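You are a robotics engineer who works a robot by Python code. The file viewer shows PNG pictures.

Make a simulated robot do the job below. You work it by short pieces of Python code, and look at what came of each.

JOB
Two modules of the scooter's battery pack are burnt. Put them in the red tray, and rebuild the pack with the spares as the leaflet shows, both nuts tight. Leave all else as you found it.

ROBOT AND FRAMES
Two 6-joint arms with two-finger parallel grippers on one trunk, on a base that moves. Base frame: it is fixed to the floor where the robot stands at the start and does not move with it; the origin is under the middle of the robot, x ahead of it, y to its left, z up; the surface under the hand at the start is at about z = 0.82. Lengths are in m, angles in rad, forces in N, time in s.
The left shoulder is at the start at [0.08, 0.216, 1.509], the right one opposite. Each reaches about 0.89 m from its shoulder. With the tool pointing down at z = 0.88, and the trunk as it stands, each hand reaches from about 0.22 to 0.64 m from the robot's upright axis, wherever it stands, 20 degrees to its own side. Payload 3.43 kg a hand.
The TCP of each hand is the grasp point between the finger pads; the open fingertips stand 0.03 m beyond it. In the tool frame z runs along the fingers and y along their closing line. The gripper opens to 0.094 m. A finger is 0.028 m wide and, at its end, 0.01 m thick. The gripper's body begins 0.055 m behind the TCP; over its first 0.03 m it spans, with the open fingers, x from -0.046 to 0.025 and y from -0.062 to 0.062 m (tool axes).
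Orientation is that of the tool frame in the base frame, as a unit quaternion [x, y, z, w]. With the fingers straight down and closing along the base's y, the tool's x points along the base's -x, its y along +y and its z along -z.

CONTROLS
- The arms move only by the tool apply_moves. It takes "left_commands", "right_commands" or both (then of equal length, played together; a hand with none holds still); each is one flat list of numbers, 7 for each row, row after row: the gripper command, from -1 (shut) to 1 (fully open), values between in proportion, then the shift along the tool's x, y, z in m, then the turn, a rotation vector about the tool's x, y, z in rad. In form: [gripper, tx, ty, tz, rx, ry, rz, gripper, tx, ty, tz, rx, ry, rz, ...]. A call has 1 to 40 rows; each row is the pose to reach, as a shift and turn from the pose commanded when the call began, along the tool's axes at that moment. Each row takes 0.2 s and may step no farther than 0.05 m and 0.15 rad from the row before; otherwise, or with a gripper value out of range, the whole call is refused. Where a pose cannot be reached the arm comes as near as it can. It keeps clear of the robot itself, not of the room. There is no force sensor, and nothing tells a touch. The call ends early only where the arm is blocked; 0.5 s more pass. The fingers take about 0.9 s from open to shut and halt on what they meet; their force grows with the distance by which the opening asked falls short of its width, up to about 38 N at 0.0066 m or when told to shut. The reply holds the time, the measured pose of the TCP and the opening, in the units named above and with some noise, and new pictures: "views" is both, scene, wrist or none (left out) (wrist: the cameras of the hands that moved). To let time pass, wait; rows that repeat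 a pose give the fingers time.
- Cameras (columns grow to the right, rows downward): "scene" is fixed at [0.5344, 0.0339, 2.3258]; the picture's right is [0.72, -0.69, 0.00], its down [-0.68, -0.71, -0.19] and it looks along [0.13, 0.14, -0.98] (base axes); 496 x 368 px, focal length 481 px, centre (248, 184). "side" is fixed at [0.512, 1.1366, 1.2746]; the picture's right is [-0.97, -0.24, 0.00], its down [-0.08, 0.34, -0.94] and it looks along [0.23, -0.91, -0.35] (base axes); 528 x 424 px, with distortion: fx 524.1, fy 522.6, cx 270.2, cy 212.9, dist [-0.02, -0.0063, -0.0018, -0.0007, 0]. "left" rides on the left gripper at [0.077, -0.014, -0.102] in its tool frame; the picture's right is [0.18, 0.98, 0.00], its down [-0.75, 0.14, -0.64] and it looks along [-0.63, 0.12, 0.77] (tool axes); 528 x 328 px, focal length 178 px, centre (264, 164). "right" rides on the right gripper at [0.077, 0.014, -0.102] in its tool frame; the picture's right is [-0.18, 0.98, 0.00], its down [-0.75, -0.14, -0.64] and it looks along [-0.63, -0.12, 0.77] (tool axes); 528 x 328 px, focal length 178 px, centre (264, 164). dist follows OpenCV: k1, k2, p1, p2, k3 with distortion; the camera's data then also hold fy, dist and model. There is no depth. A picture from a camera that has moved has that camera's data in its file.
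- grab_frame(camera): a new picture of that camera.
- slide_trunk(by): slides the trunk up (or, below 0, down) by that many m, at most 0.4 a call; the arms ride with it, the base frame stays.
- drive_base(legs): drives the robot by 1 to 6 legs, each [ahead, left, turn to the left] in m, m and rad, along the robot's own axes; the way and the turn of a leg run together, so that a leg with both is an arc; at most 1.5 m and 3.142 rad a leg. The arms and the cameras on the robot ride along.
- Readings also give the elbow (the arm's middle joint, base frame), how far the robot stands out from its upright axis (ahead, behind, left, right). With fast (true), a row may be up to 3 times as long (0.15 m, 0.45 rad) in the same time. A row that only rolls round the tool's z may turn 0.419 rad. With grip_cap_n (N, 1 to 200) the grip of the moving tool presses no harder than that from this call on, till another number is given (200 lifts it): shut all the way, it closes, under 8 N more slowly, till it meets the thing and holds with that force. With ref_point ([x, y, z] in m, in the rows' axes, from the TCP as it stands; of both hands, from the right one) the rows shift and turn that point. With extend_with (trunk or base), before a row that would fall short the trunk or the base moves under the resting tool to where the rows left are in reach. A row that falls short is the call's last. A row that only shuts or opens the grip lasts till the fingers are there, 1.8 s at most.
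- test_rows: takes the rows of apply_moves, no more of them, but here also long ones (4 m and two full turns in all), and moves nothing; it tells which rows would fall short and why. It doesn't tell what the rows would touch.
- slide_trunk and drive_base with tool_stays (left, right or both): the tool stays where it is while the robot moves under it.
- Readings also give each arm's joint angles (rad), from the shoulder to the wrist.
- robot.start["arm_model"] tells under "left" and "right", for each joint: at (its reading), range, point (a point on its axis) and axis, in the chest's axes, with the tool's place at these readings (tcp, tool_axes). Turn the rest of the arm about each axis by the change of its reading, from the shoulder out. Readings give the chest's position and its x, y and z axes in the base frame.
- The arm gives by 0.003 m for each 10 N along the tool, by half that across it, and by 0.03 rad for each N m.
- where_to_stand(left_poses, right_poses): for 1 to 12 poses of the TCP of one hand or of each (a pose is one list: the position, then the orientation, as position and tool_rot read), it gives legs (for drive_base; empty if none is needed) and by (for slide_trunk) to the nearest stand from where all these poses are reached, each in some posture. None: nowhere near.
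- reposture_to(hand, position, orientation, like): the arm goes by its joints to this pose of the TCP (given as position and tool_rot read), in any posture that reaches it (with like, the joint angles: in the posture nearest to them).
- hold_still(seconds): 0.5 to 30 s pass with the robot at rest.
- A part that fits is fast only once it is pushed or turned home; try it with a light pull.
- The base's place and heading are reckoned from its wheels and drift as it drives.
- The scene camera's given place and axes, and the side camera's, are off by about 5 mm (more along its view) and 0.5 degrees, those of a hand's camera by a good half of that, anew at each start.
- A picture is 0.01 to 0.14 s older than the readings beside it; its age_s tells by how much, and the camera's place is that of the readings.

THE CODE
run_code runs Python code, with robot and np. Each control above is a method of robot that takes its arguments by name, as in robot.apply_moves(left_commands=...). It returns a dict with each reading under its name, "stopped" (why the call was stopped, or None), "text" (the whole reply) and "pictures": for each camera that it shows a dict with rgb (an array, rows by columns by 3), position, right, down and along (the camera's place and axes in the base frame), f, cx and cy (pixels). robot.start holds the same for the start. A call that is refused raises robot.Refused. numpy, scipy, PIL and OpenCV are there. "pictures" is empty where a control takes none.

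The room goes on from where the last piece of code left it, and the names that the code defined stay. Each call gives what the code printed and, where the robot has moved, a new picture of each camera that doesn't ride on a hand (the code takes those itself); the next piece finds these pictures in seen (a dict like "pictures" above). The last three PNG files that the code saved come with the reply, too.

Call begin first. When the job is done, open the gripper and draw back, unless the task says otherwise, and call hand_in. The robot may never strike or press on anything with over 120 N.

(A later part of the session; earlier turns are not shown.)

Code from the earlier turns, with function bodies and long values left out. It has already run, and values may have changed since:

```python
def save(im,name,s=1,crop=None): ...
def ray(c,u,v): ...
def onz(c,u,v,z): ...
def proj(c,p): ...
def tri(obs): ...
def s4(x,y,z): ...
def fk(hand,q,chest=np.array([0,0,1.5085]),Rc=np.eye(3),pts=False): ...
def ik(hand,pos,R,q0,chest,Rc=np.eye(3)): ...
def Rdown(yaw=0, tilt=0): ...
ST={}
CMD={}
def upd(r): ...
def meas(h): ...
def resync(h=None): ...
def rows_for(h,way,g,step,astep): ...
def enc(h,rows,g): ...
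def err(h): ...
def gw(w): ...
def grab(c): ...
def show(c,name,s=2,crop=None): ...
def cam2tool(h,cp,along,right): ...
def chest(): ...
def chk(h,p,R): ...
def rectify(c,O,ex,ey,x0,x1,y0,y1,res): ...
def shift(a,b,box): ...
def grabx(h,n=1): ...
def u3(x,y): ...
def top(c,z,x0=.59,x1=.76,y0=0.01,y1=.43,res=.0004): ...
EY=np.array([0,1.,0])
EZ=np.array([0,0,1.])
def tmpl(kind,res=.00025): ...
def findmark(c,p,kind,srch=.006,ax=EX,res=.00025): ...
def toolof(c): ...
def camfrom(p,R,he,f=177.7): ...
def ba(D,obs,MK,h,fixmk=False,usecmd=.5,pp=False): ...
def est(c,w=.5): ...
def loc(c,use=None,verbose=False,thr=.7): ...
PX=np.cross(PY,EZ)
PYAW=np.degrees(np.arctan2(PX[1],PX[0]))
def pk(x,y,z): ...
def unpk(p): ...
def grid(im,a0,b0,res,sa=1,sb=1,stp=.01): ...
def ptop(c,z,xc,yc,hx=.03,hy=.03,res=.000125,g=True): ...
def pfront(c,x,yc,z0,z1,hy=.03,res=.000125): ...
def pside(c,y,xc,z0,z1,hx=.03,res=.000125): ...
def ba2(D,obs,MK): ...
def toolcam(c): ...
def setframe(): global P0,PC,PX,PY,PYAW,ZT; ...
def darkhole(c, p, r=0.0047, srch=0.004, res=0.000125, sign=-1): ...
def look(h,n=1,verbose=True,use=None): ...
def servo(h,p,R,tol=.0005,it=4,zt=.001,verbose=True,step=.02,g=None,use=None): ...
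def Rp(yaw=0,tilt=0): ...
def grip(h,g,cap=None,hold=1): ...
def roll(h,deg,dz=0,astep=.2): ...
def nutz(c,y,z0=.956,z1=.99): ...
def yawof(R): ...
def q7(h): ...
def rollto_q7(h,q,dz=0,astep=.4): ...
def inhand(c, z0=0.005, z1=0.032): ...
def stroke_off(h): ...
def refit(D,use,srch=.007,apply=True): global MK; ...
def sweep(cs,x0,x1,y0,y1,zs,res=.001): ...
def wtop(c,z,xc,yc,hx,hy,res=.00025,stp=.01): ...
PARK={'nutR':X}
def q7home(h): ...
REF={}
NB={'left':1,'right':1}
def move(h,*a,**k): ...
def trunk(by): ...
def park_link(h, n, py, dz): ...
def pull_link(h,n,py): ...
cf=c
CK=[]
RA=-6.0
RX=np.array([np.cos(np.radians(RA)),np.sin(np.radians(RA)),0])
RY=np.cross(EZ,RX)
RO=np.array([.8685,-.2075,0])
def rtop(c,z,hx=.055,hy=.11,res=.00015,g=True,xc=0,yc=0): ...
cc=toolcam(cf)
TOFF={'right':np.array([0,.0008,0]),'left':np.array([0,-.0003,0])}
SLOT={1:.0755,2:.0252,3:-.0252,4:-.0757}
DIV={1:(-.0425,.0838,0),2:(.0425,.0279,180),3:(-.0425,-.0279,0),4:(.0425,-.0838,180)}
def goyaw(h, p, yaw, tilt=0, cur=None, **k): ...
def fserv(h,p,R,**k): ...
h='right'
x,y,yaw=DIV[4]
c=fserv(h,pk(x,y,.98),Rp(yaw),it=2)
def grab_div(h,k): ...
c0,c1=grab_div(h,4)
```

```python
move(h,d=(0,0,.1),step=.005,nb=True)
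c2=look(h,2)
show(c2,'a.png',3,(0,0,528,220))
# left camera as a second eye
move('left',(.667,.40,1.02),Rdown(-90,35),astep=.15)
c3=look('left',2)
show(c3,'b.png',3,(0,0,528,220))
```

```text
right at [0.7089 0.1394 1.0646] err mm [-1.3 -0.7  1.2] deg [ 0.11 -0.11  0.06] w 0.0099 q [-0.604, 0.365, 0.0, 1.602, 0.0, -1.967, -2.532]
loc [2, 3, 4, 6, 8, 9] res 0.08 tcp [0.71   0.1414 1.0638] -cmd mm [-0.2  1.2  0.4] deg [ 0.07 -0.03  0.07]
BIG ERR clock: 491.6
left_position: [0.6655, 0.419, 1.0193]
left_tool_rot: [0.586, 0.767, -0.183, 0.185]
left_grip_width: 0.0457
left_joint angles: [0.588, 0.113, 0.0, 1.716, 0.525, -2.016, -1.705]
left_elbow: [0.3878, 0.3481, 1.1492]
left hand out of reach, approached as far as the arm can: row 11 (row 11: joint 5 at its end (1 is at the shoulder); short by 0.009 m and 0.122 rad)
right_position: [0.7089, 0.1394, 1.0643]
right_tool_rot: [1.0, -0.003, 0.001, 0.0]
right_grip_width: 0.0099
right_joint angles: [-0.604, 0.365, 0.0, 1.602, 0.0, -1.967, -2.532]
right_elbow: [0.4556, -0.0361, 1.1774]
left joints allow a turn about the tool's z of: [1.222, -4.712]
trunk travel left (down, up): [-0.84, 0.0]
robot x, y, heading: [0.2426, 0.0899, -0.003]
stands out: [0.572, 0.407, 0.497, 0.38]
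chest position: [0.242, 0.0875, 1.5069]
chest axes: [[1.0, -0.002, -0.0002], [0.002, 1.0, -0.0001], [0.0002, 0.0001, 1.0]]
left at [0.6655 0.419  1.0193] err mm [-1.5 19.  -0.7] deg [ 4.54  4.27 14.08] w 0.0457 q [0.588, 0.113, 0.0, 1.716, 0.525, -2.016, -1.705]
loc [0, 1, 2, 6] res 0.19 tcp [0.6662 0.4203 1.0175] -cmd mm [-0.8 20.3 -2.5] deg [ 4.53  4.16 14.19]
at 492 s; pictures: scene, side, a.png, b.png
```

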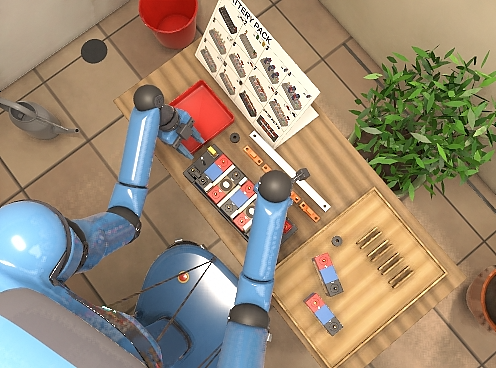

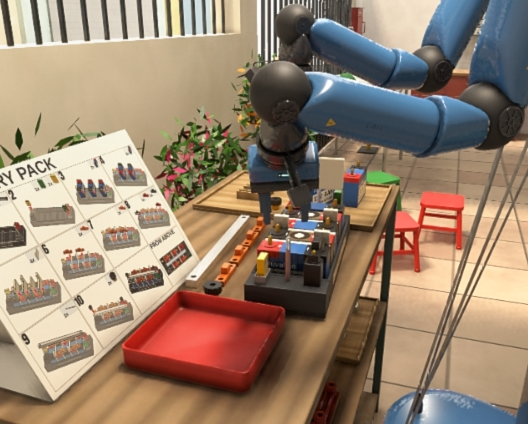

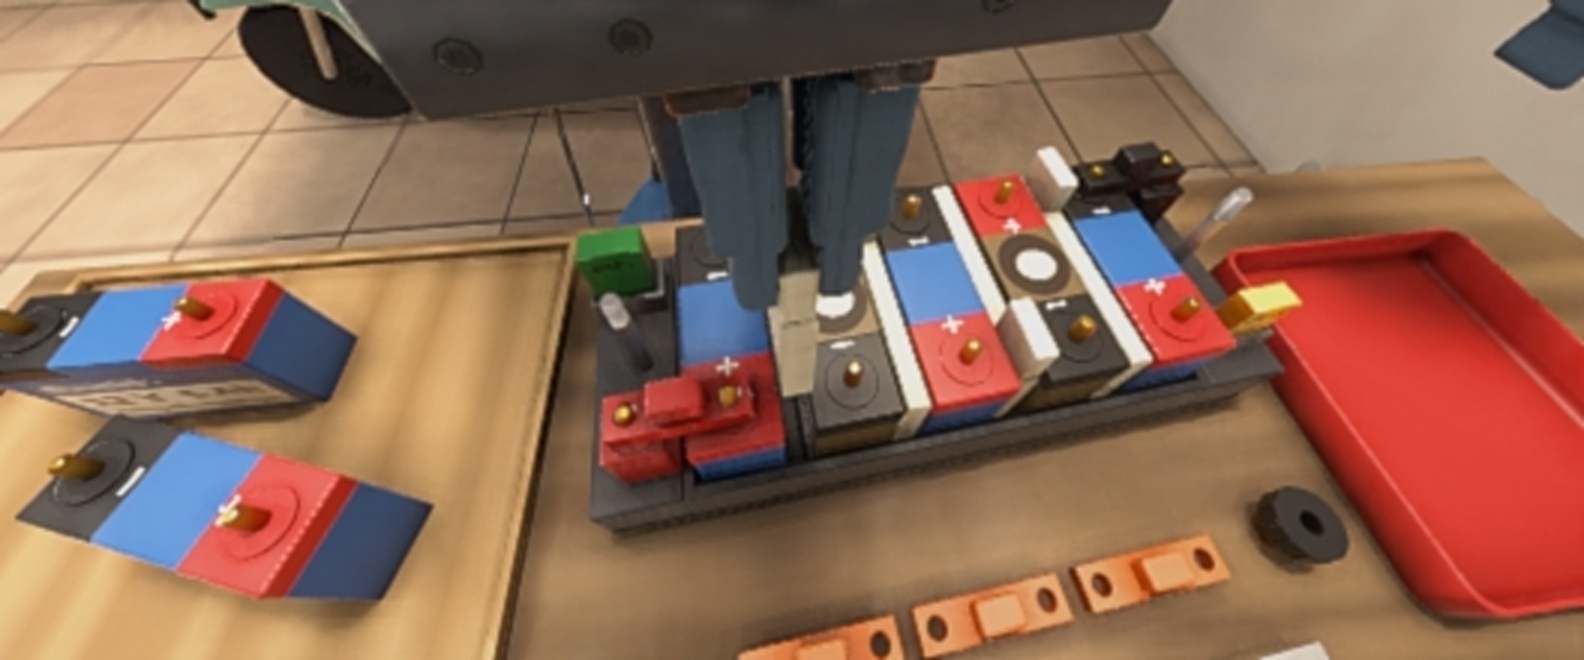

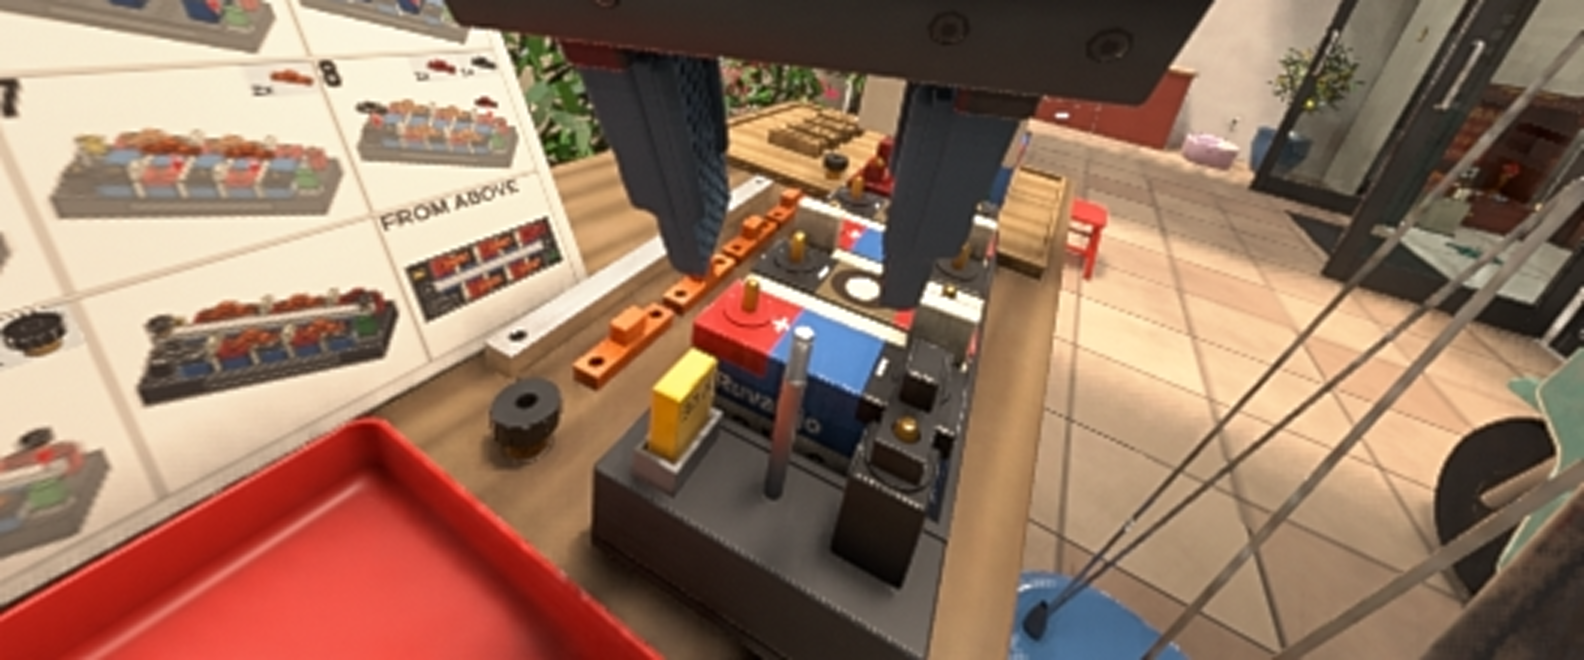

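```python
resync('left');NB['left']=1
_move2=move
def move(h,pos=None,R=None,**k):
    pt=(CMD[h][0] if pos is None else np.array(pos,float))+np.array(k.get('d') if k.get('d') is not None else (0,0,0))
    if k.get('via') is None and (pos is not None or k.get('d') is not None):
        q,e=chk(h,pt,CMD[h][1] if R is None else R)
        if e>.003: raise RuntimeError('unreachable %s %s %s'%(pt,q,e))
    r=_move2(h,pos,R,**k)
    if 'out of reach' in r['text']:
        print([l for l in r['text'].split('\n') if 'out of reach' in l]);resync(h);NB[h]=1;raise RuntimeError('short')
    return r
move('left',(.52,.52,1.02),Rdown(0))
sd=grab('side')
save(sd,'a.png',8,(260,110,380,230))
def tface(c,x=.014,hy=.025,z0=0,z1=.13,res=.00015):
    return grid(rectify(toolcam(c),np.array([x,hy,z0]),-EY,EZ,0,2*hy-1e-9,0,z1-z0-1e-9,res),hy,z0,res,-1,1,.005)
save(np.hstack([tface(c0),tface(c2)]),'b.png')
im=rectify(sd,pk(-.09,-.084,1.07),PX,-EZ,0,.18,0,.2,.00025);save(grid(im,-.09,1.07,.00025,1,-1),'c.png')
```

```text
left at [0.519  0.5219 1.0203] err mm [-1.   1.9  0.3] deg [-0.11 -0.11  0.34] w 0.0457 q [0.845, -0.143, 0.0, 2.093, 0.003, -1.951, -0.838]
at 494 s; pictures: scene, side, a.png, b.png, c.png
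```

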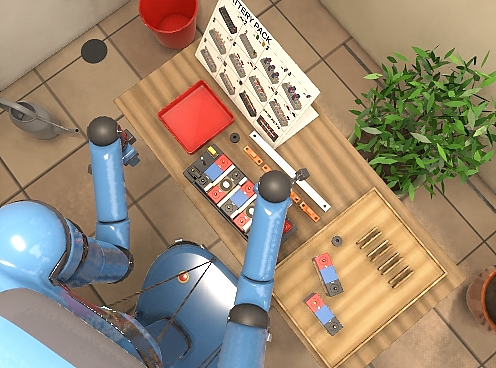

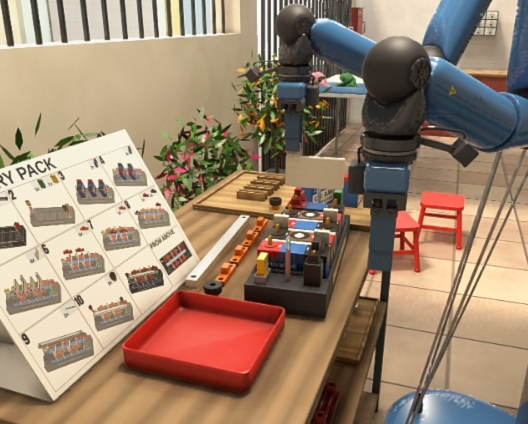

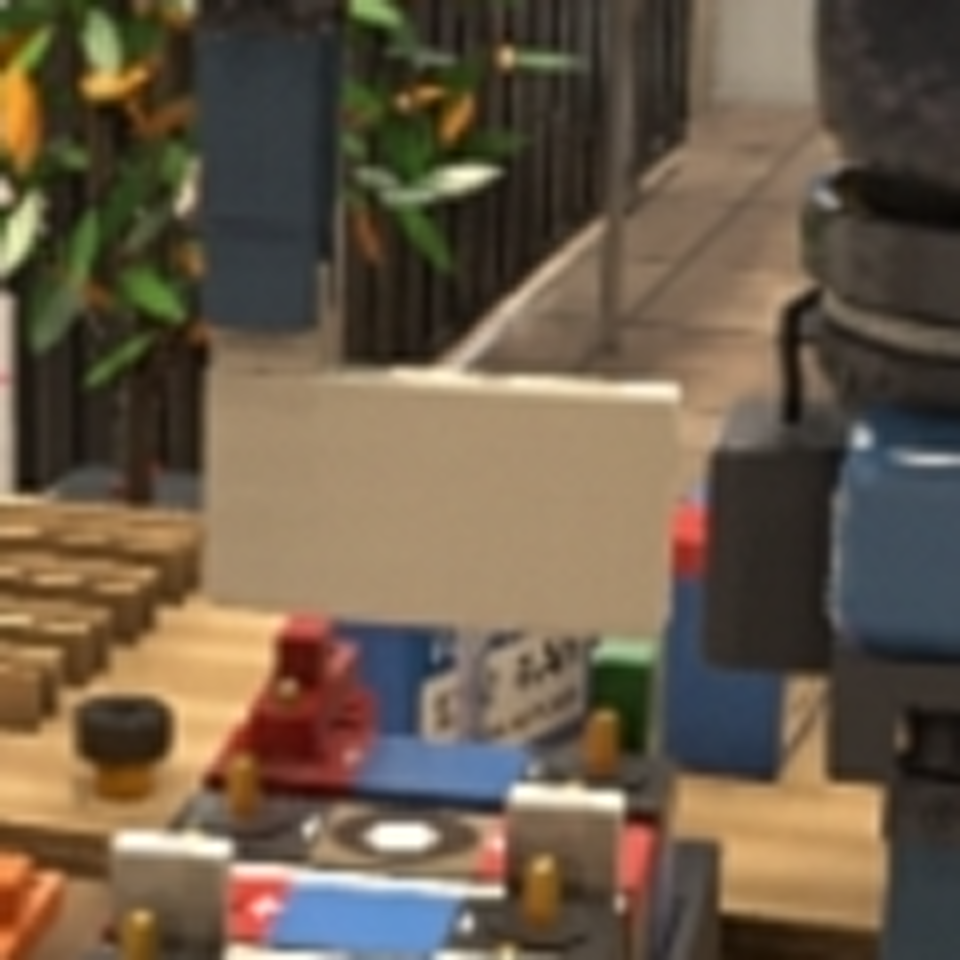

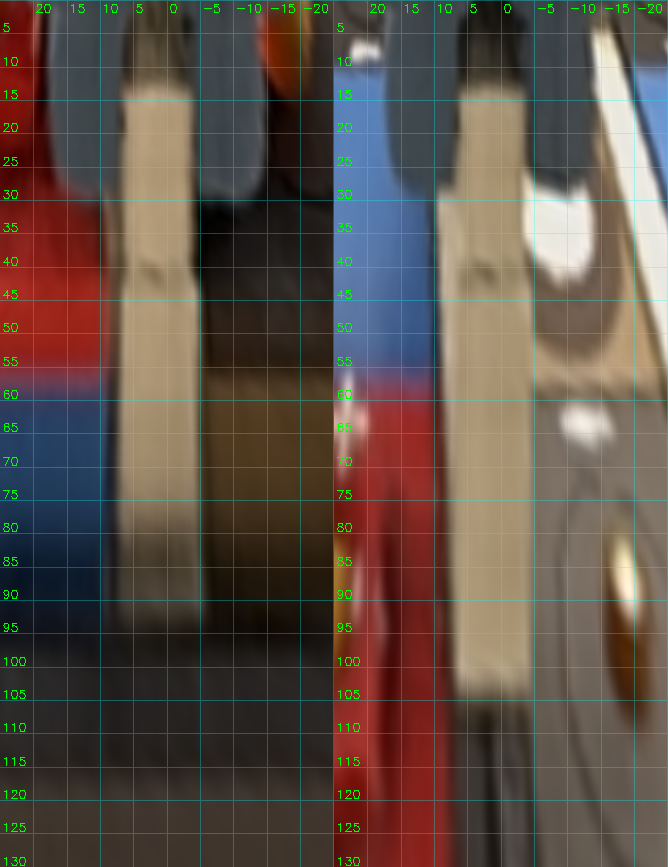

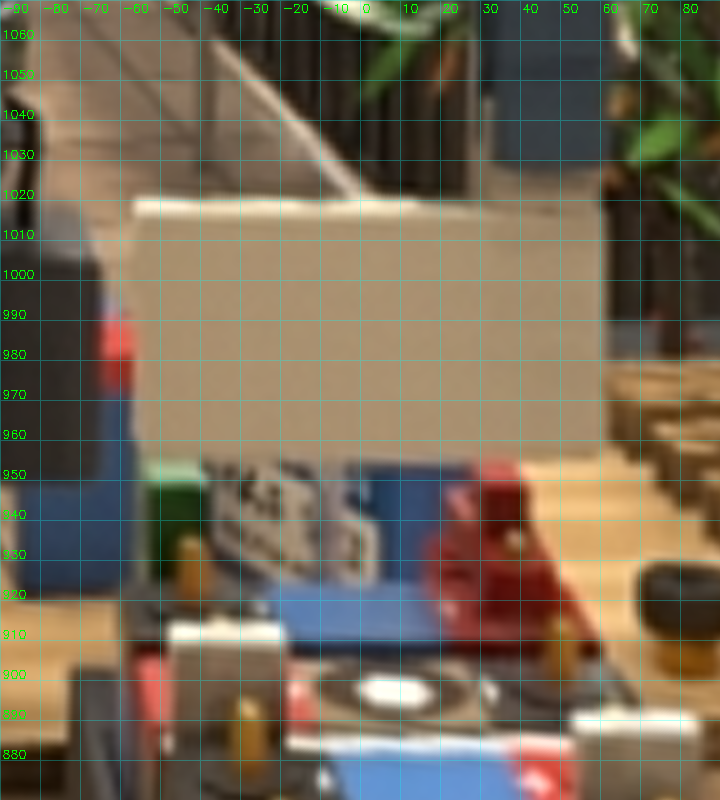

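```python
DOFF=np.array([-.044,.0015,.103])   # middle of the divider's foot, tool frame
RR=Rdown(RA)
def rk(x,y,z): return RO+RX*x+RY*y+EZ*z
def rprof(c,x0=-.038,x1=-.022,z=.846):
    im=rectify(c,rk(x0,-.1,z),RY,RX,0,.2,0,x1-x0,.0001).astype(np.float32).mean(2).mean(0);return np.arange(len(im))*.0001-.1,im
def rack_dy(c,walls):
    ys,pr=rprof(c);out=[]
    for w in walls:
        best=None
        for d in np.arange(-.004,.0041,.0001):
            f=lambda y:np.interp(y,ys,pr)
            s=(f(w+d+.0018)-f(w+d+.0036))+(f(w+d-.0018)-f(w+d-.0036))
            if best is None or s>best[0]:best=(s,d)
        out.append((round(best[1]*1e3,1),int(best[0])))
    return out
WALL=[s+d for s in SLOT.values() for d in(.0098,-.0098)]
for c in CK: print(rack_dy(c,WALL))
def over_slot(k,z): return rk(0,SLOT[k],z)-RR@DOFF
goyaw(h,(.79,0.0,1.075),90,quiet=True)
goyaw(h,over_slot(4,.965),RA-PYAW)
move(h,over_slot(4,.856),step=.015)
c=look(h,2);print(rack_dy(c,WALL))
save(np.vstack([rtop(c,.846)]),'b.png');show(c,'a.png',3,(0,0,528,220));save(tface(c),'c.png')
```

```text
[(np.float64(-1.0), 101), (np.float64(-0.0), 155), (np.float64(-0.7), 188), (np.float64(-0.9), 83), (np.float64(-1.1), 168), (np.float64(-1.6), 118), (np.float64(-1.7), 163), (np.float64(-2.8), 35)]
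[(np.float64(-1.8), 74), (np.float64(-0.4), 203), (np.float64(-1.1), 148), (np.float64(-0.5), 107), (np.float64(-1.2), 182), (np.float64(-1.3), 127), (np.float64(-1.6), 149), (np.float64(-2.1), 48)]
[(np.float64(-1.2), 58), (np.float64(1.3), 229), (np.float64(0.8), 100), (np.float64(0.8), 153), (np.float64(-0.3), 116), (np.float64(0.3), 146), (np.float64(-0.2), 157), (np.float64(-0.2), 69)]
[(np.float64(3.0), 52), (np.float64(2.4), 228), (np.float64(2.6), 108), (np.float64(2.3), 206), (np.float64(1.2), 95), (np.float64(1.8), 172), (np.float64(0.6), 109), (np.float64(1.7), 99)]
[(np.float64(1.3), 66), (np.float64(0.8), 207), (np.float64(0.4), 108), (np.float64(0.5), 102), (np.float64(-0.6), 145), (np.float64(-0.3), 125), (np.float64(-0.6), 138), (np.float64(-0.9), 47)]
right at [ 0.8166 -0.2805  1.0688] err mm [-0.1 -0.8  0.8] deg [0.25 0.33 0.04] w 0.0099 q [0.298, 0.499, 0.0, 1.401, 0.002, -1.906, -0.195]
right at [ 0.8164 -0.2805  0.9573] err mm [-0.3 -0.8 -1.7] deg [0.13 0.34 0.16] w 0.0099 q [0.298, 0.482, 0.0, 1.08, 0.002, -1.569, -0.199]
loc [] res None tcp [ 0.8165 -0.2804  0.9576] -cmd mm [-0.2 -0.6 -1.3] deg [0.13 0.25 0.09]
[(np.float64(3.9), 62), (np.float64(3.2), 229), (np.float64(3.2), 110), (np.float64(2.8), 190), (np.float64(2.9), 94), (np.float64(2.1), 171), (np.float64(2.7), 41), (np.float64(-3.1), 15)]
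at 502 s; pictures: scene, side, b.png, a.png, c.png
```

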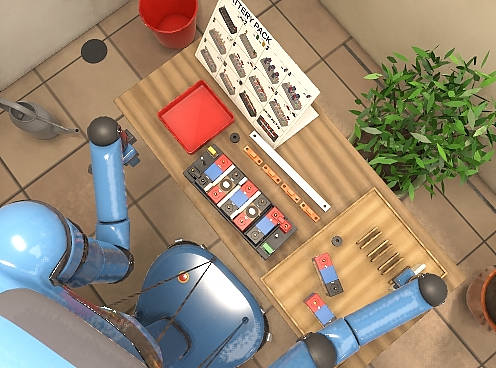

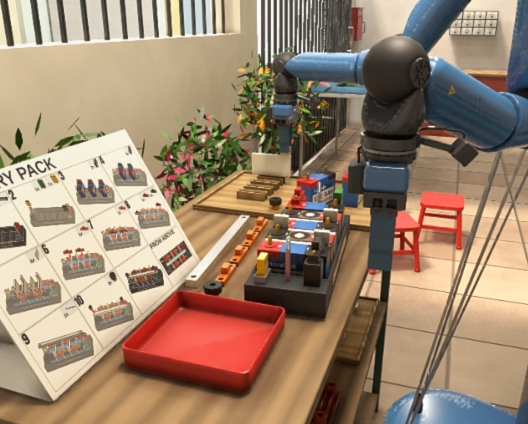

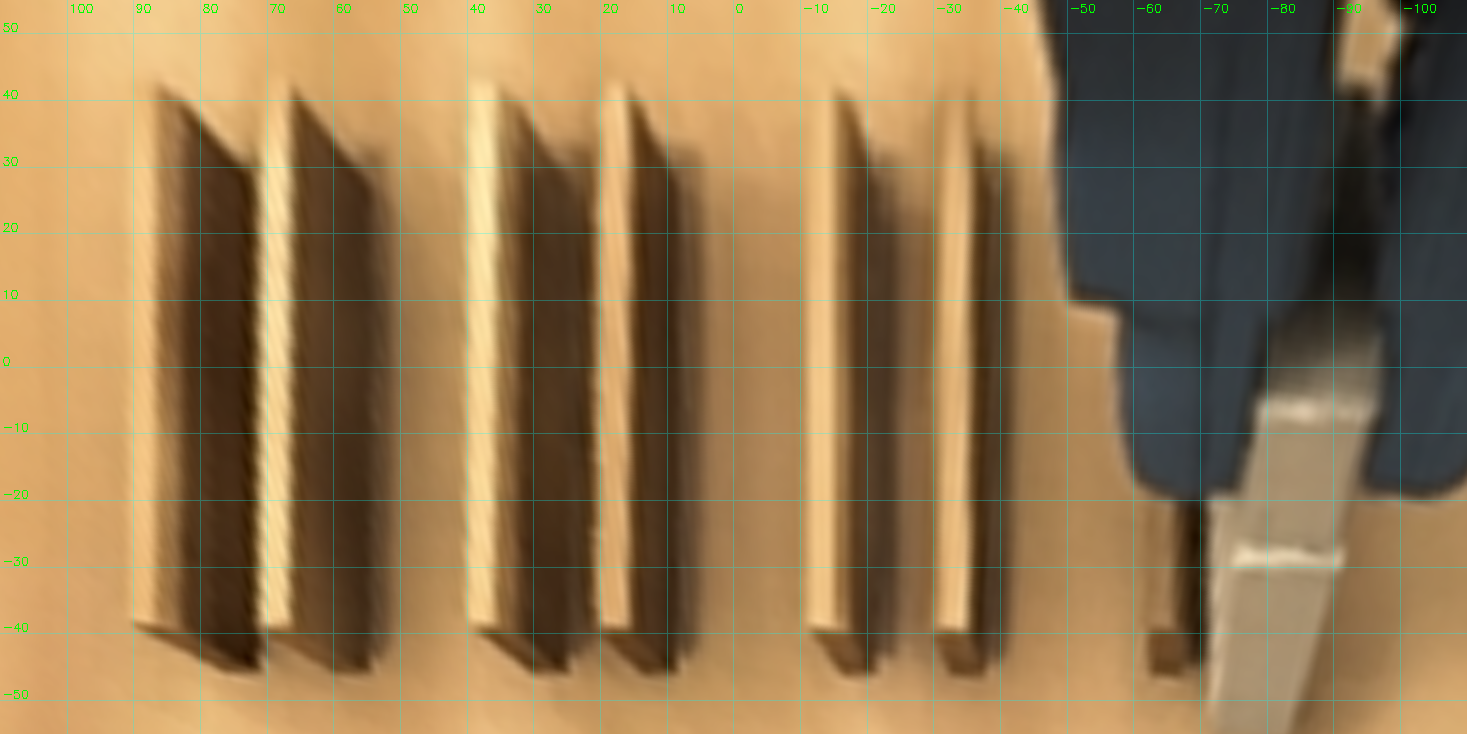

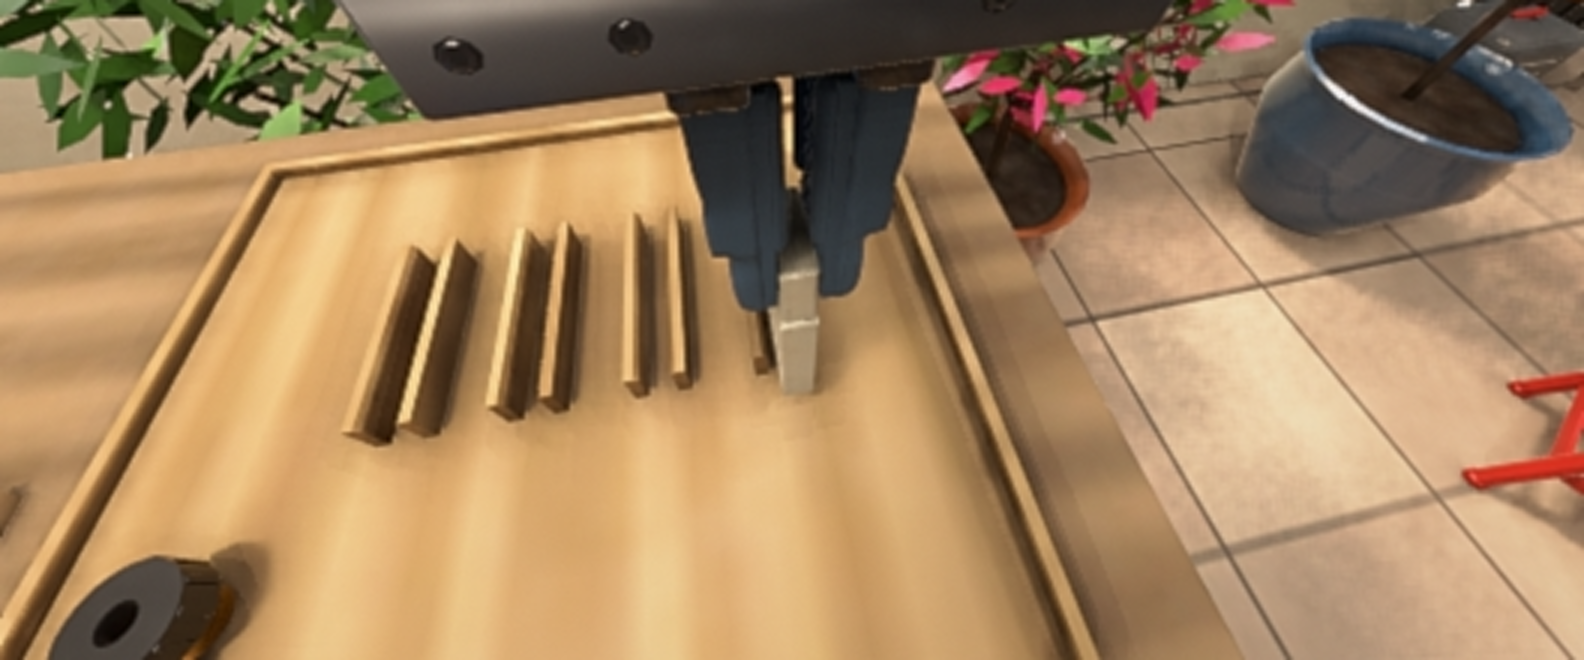

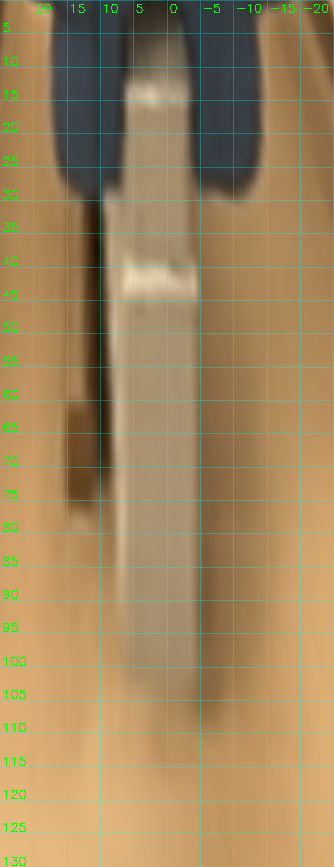

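```python
SLOT={1:.075,2:.025,3:-.025,4:-.075};WALL=[s+d for s in SLOT.values() for d in(.0097,-.0097)]
def rprof(c,x0=-.038,x1=-.022,z=.848):
    im=rectify(c,rk(x0,-.1,z),RY,RX,0,.2,0,x1-x0,.0001).astype(np.float32).mean(2).mean(0);return np.arange(len(im))*.0001-.1,im
for cc in CK+[c]: print([(float(a),b) for a,b in rack_dy(cc,WALL)])
def foot_y(c):
    # middle of the divider's end face near its foot, tool frame
    im=rectify(toolcam(c),np.array([.014,-.015,.085]),EY,EZ,0,.03,0,.012,.0001).astype(np.float32).mean(0)
    return im
def rack_err(c,k,walls):
    o=[a for a,b in rack_dy(c,walls) if b>70];dy=np.median(o)/1e3
    foot=c['p']+c['R']@DOFF
    return (foot-RO)@RY-dy-SLOT[k],o
for i in range(4):
    e,o=rack_err(c,4,WALL[2:6]);print('err mm',e*1e3,o)
    if abs(e)<.0005:break
    move(h,d=-RY*e*.85,quiet=True);c=look(h,2,verbose=False)
save(np.vstack([rtop(c,.848,hx=.04,hy=.05,xc=-.04,yc=-.06,res=.0001)]),'b.png')
```

```text
[(-0.4, 104), (0.5, 156), (-0.0, 189), (-0.1, 84), (-0.3, 168), (-0.8, 118), (-0.9, 163), (-2.1, 35)]
[(-1.7, 76), (-0.3, 202), (-0.9, 149), (-0.2, 108), (-0.8, 182), (-1.0, 126), (-1.2, 148), (-1.8, 48)]
[(-1.5, 60), (0.9, 229), (0.5, 100), (0.6, 152), (-0.4, 118), (0.2, 145), (-0.4, 156), (-0.4, 68)]
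[(2.1, 51), (1.6, 227), (2.0, 108), (1.6, 205), (0.6, 96), (1.3, 171), (-0.0, 110), (1.2, 100)]
[(-1.2, 65), (0.7, 206), (0.4, 109), (0.5, 102), (-0.5, 144), (-0.2, 125), (-0.5, 139), (-0.9, 48)]
[(3.1, 62), (2.4, 227), (2.6, 111), (2.2, 191), (2.3, 93), (1.5, 170), (2.1, 42), (-3.6, 17)]
err mm -3.3881011996186454 [np.float64(2.6), np.float64(2.2), np.float64(2.3), np.float64(1.5)]
err mm -0.1492970439098129 [np.float64(1.8), np.float64(1.4), np.float64(1.3), np.float64(0.9)]
at 503 s; pictures: scene, side, b.png
```

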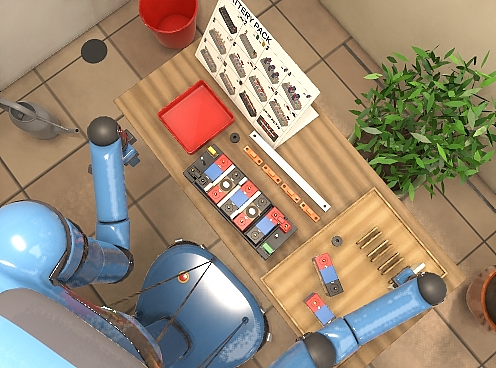

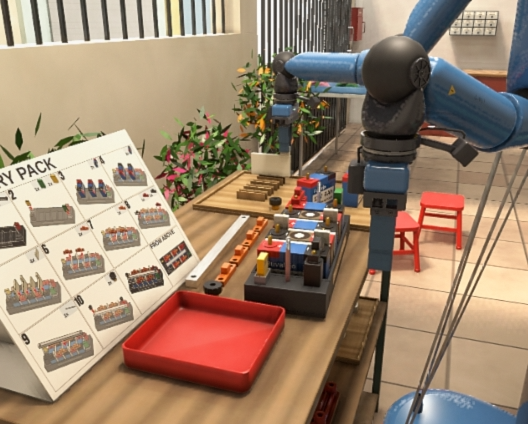

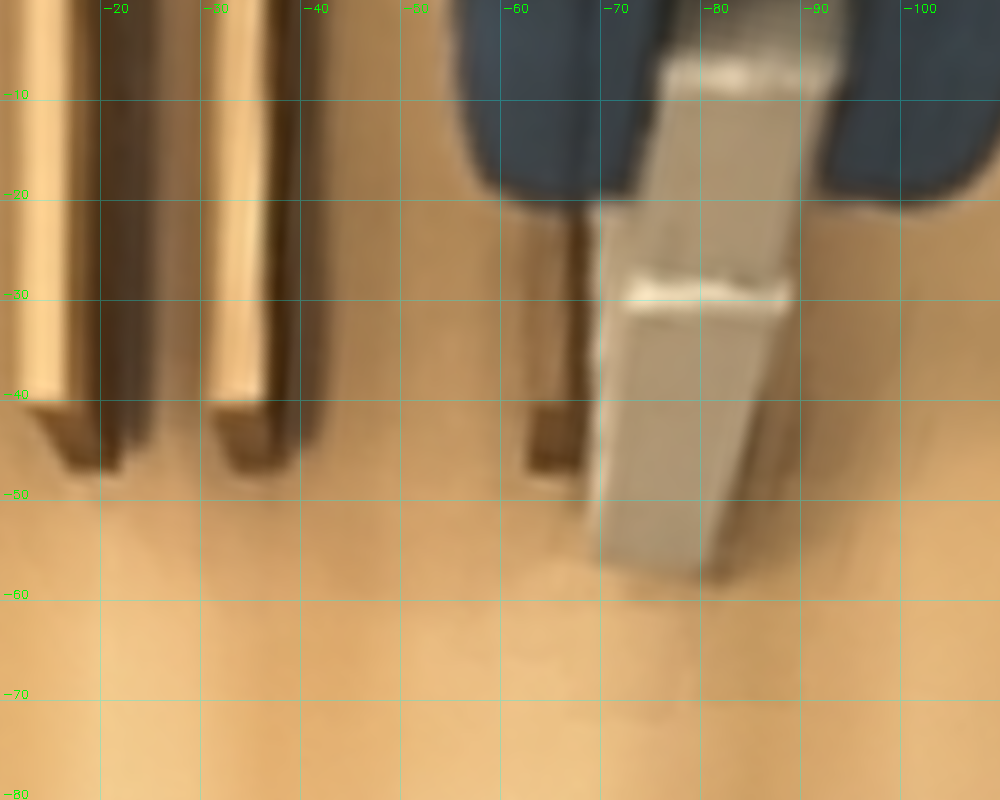

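```python
SLOT={1:.0755,2:.0252,3:-.0252,4:-.0755};WALL=[s+d for s in SLOT.values() for d in(.0097,-.0097)]
move(h,d=-RY*.0004-EZ*.016,step=.002)
c=look(h,2);print(rack_err(c,4,WALL[2:6]))
move(h,d=-EZ*.0135,step=.002)
c4=look(h,2);print(rack_err(c4,4,WALL[2:6]))
save(np.hstack([rtop(cc,.848,hx=.04,hy=.035,xc=-.04,yc=-.07,res=.0001) for cc in (c,c4)]),'b.png');save(np.hstack([tface(c),tface(c4)]),'c.png')
```

```text
right at [ 0.818  -0.2779  0.9427] err mm [ 1.1 -0.6 -0.2] deg [0.13 0.34 0.04] w 0.0099 q [0.291, 0.49, 0.0, 1.019, 0.0, -1.517, -0.19]
loc [] res None tcp [ 0.8163 -0.2777  0.9415] -cmd mm [-0.6 -0.4 -1.3] deg [0.08 0.25 0.06]
(np.float64(0.0009439904178783487), [np.float64(0.9), np.float64(0.7), np.float64(1.4), np.float64(0.9)])
right at [ 0.8172 -0.2766  0.9345] err mm [0.3 0.7 5.1] deg [0.12 0.11 0.16] w 0.0099 q [0.291, 0.503, 0.0, 0.969, 0.002, -1.473, -0.194]
loc [] res None tcp [ 0.8171 -0.2778  0.9312] -cmd mm [ 0.2 -0.5  1.8] deg [0.01 0.07 0.12]
(np.float64(0.0014591298161155675), [np.float64(0.5), np.float64(0.3), np.float64(0.3), np.float64(0.9)])
at 506 s; pictures: scene, side, b.png, c.png
```

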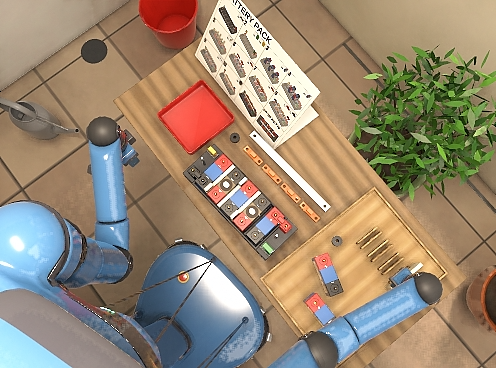

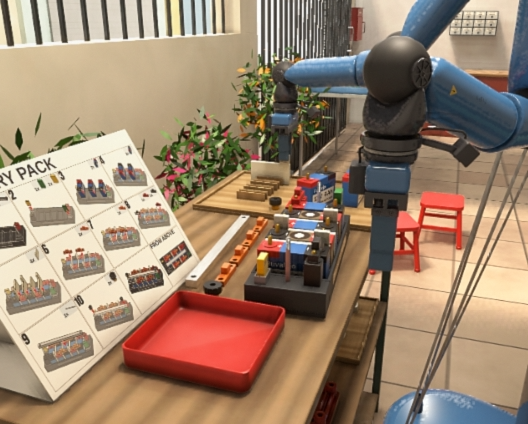

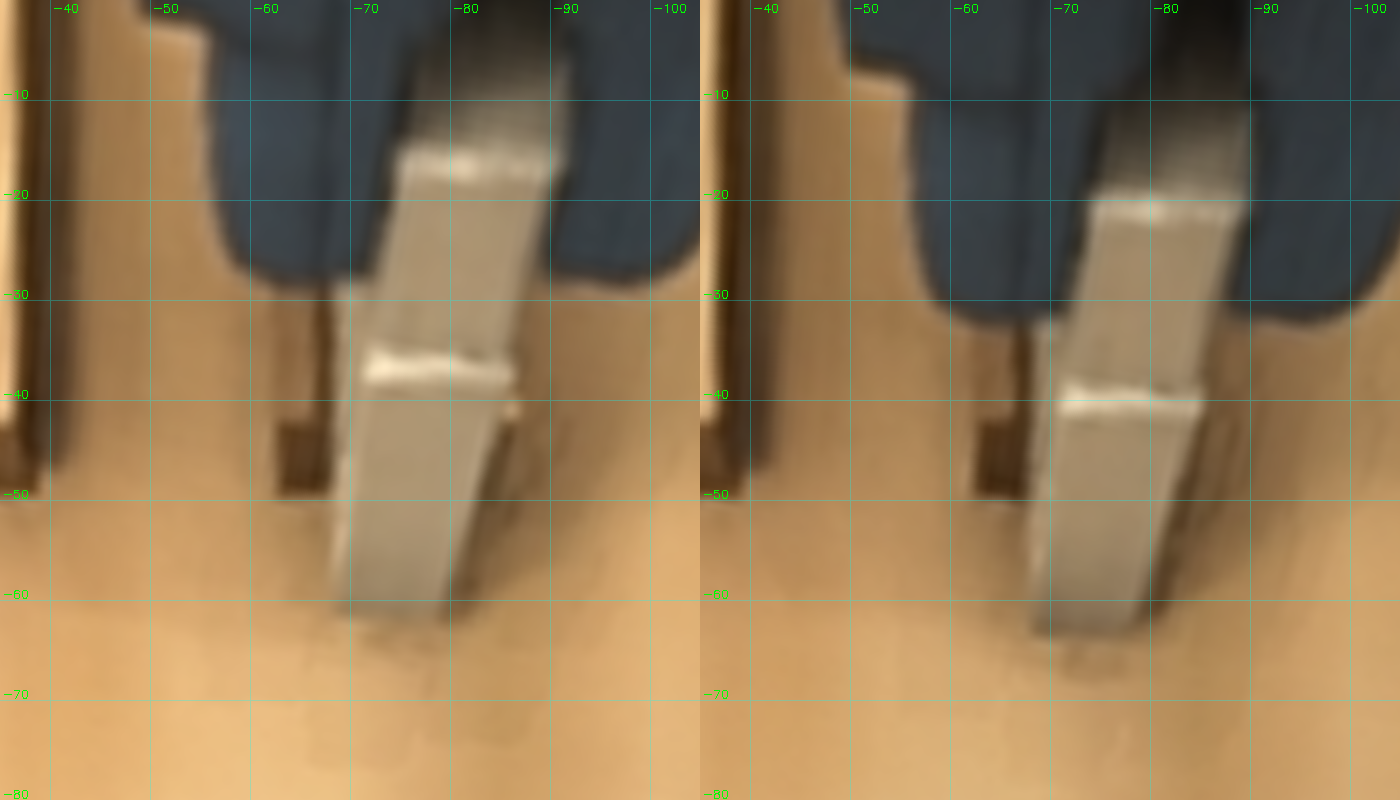

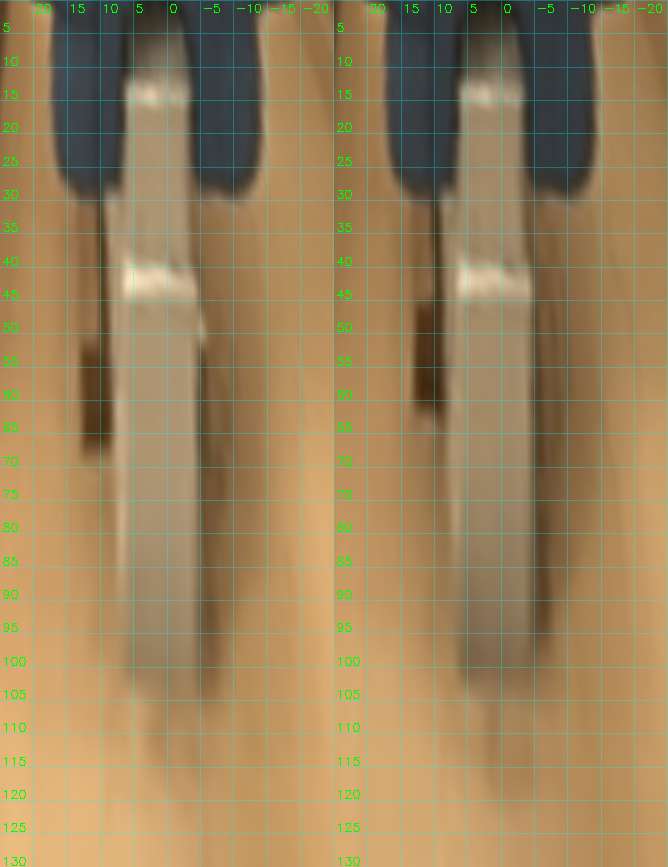

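```python
move(h,d=EZ*.0025-RY*.0005,step=.002)
grip(h,-1,cap=2)
grip(h,gw(.022))
c5=look(h,2);PARK['d4']=c5
move(h,d=EZ*.045,step=.01)
c6=look(h,2)
save(np.hstack([tface(c4),tface(c5)]),'c.png');show(c6,'a.png',3,(0,0,528,220))
save(grab('side'),'b.png',8,(210,130,330,220))
```

```text
right at [ 0.8176 -0.2767  0.9346] err mm [0.7 1.1 2.7] deg [0.12 0.11 0.16] w 0.0099 q [0.291, 0.501, 0.0, 0.974, 0.002, -1.477, -0.194]
loc [] res None tcp [ 0.8172 -0.278   0.9308] -cmd mm [ 0.4 -0.2 -1. ] deg [0.04 0.08 0.04]
right at [ 0.8176 -0.2765  0.9768] err mm [ 0.7  1.3 -0.1] deg [0.01 0.11 0.16] w 0.0215 q [0.291, 0.473, 0.0, 1.155, 0.0, -1.63, -0.192]
loc [] res None tcp [ 0.8174 -0.2775  0.9761] -cmd mm [ 0.4  0.2 -0.8] deg [0.03 0.07 0.08]
at 510 s; pictures: scene, side, c.png, a.png, b.png
```

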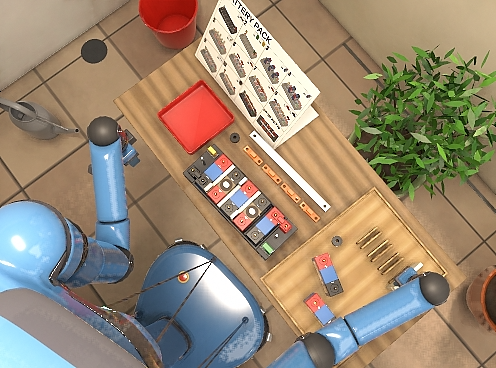

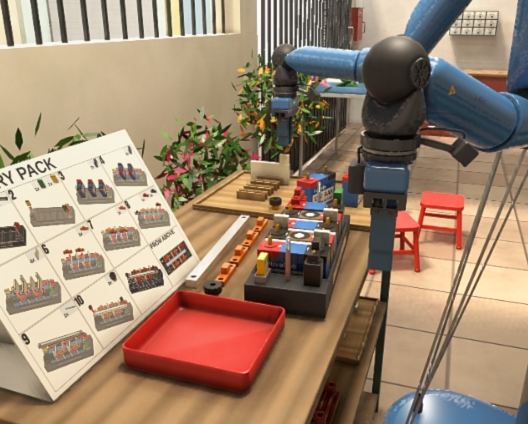

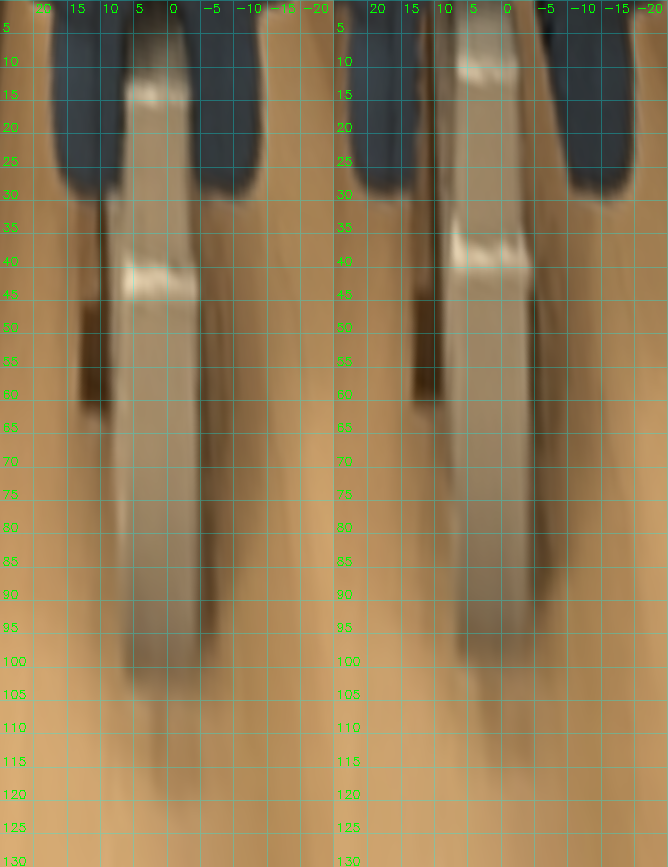

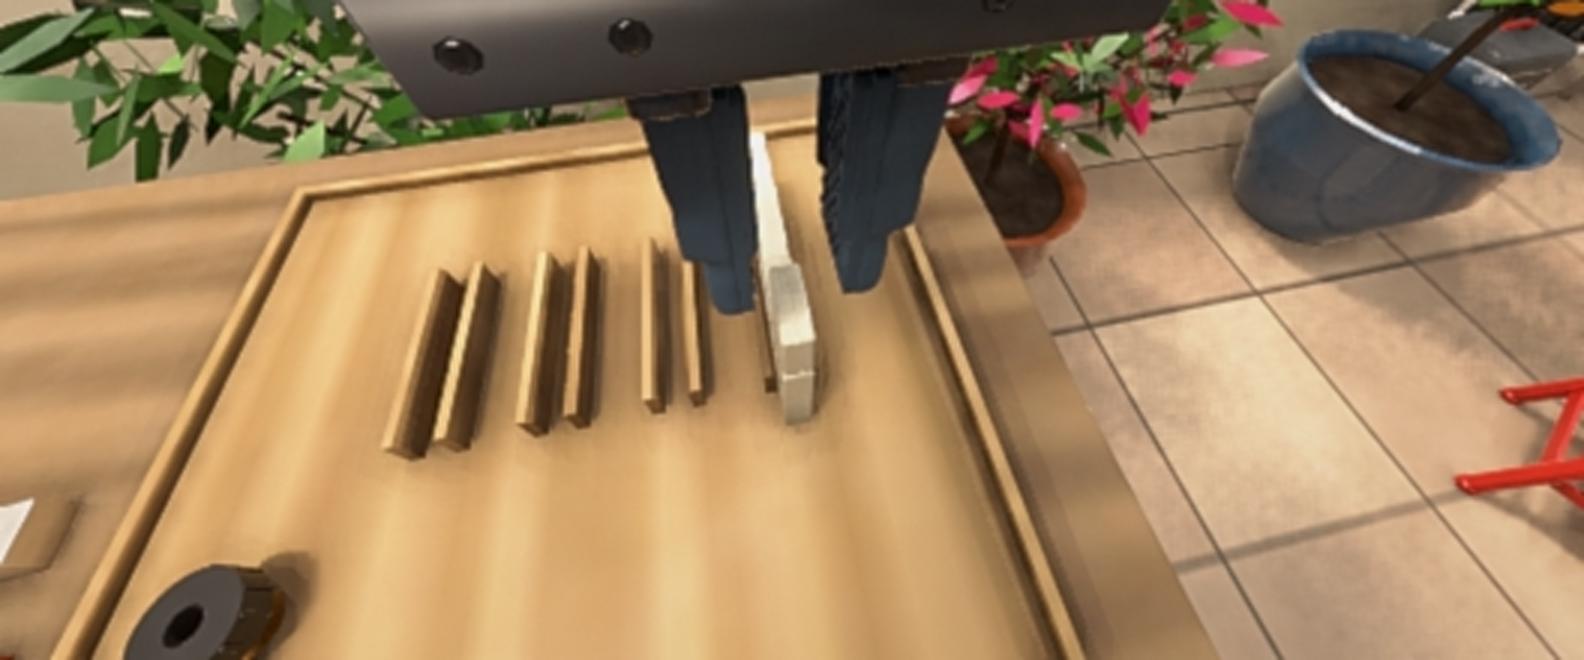

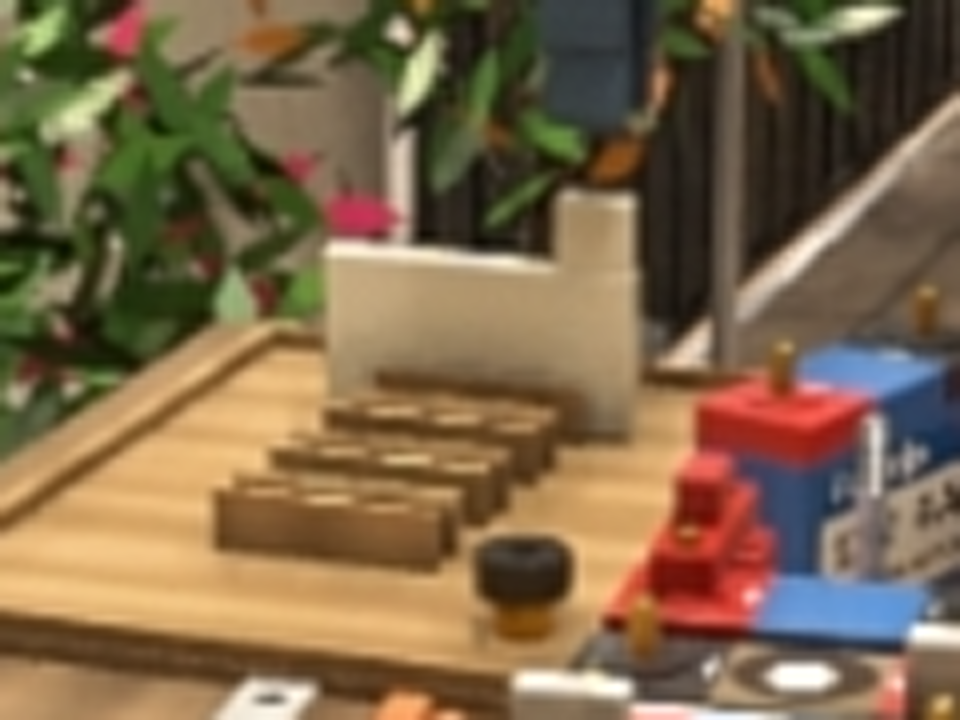

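```python
def to_rack(k):
    x,y,yaw=DIV[k]
    p=CMD[h][0];move(h,(p[0],p[1],1.03),quiet=True)
    if yaw: goyaw(h,(.78,0,1.03),90,quiet=True)
    goyaw(h,pk(x,y,1.02),yaw,quiet=True,g=gw(.018))
    c0,c1=grab_div(h,k)
    assert c1['p'][2]-c0['p'][2]>.01
    p=CMD[h][0];move(h,(p[0],p[1],1.06),step=.006,nb=True)
    c2=look(h,2)
    goyaw(h,(.78,0.02,1.07),yaw/2,quiet=True)
    goyaw(h,over_slot(k,.962),RA-PYAW,quiet=True)
    move(h,over_slot(k,.856)+RY*.0015,step=.015,quiet=True)
    walls=WALL[max(0,2*k-5):2*k-1]
    for i in range(5):
        c=look(h,2,verbose=False);e,o=rack_err(c,k,walls);print('err mm',round(e*1e3,1),np.array(o))
        if abs(e)<.0005 or i==4:break
        move(h,d=-RY*e*.8,quiet=True)
    save(np.hstack([tface(c0),tface(c2),tface(c)]),'c.png')
    save(rtop(c,.848,hx=.04,hy=.06,xc=-.04,yc=SLOT[k]+.015,res=.0001),'b.png');show(c2,'a.png',3,(0,0,528,220))
    return c
def set_rack(k):
    move(h,d=-EZ*.016,step=.002)
    e=err(h)[0];assert e[2]<.004
    move(h,d=-EZ*(CMD[h][0][2]-.9325),step=.002)
    c4=look(h,2)
    grip(h,-1,cap=2);grip(h,gw(.022))
    c5=look(h,2);PARK['d%d'%k]=c5
    move(h,d=EZ*.045,step=.01,quiet=True)
    return c4,c5
c=to_rack(3)
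```

```text
servo 4 marks, err mm [ 0.8 -1.9  1.4] deg [ 0.15  0.21 -0.09]
  servo 4 marks, err mm [-0.6  1.1 -1. ] deg [ 0.21  0.24 -0.02]
  servo 5 marks, err mm [ 0.1 -0.9  0.4] deg [ 0.13  0.24 -0.06]
  servo 4 marks, err mm [-0.6  0.1  0.1] deg [ 0.21  0.2  -0.02]
w 0.011
w 0.0099
loc [0, 2, 3, 8] res 0.16 tcp [0.6227 0.1982 0.9509] -cmd mm [ 0.3 -0.2  3.5] deg [0.06 0.06 0.01]
right at [0.6221 0.1984 0.963 ] err mm [-0.4 -0.   0.6] deg [0.12 0.23 0.06] w 0.0098 q [-0.826, 0.246, 0.0, 1.459, 0.003, -1.705, 0.833]
loc [0, 2, 3, 8] res 0.15 tcp [0.6228 0.1982 0.9634] -cmd mm [ 0.3 -0.2  1. ] deg [ 0.09  0.13 -0.02]
right at [0.6228 0.1989 1.0646] err mm [0.3 0.5 4.6] deg [0.   0.23 0.06] w 0.0098 q [-0.826, 0.291, 0.0, 1.709, 0.003, -2.002, 0.833]
loc [0, 2, 3, 4, 5, 7, 8] res 0.2 tcp [0.6229 0.1982 1.0623] -cmd mm [ 0.4 -0.2  2.3] deg [0.07 0.15 0.05]
err mm 0.3 [0.9 1.1 1.1]
at 536 s; pictures: scene, side, c.png, b.png, a.png
```

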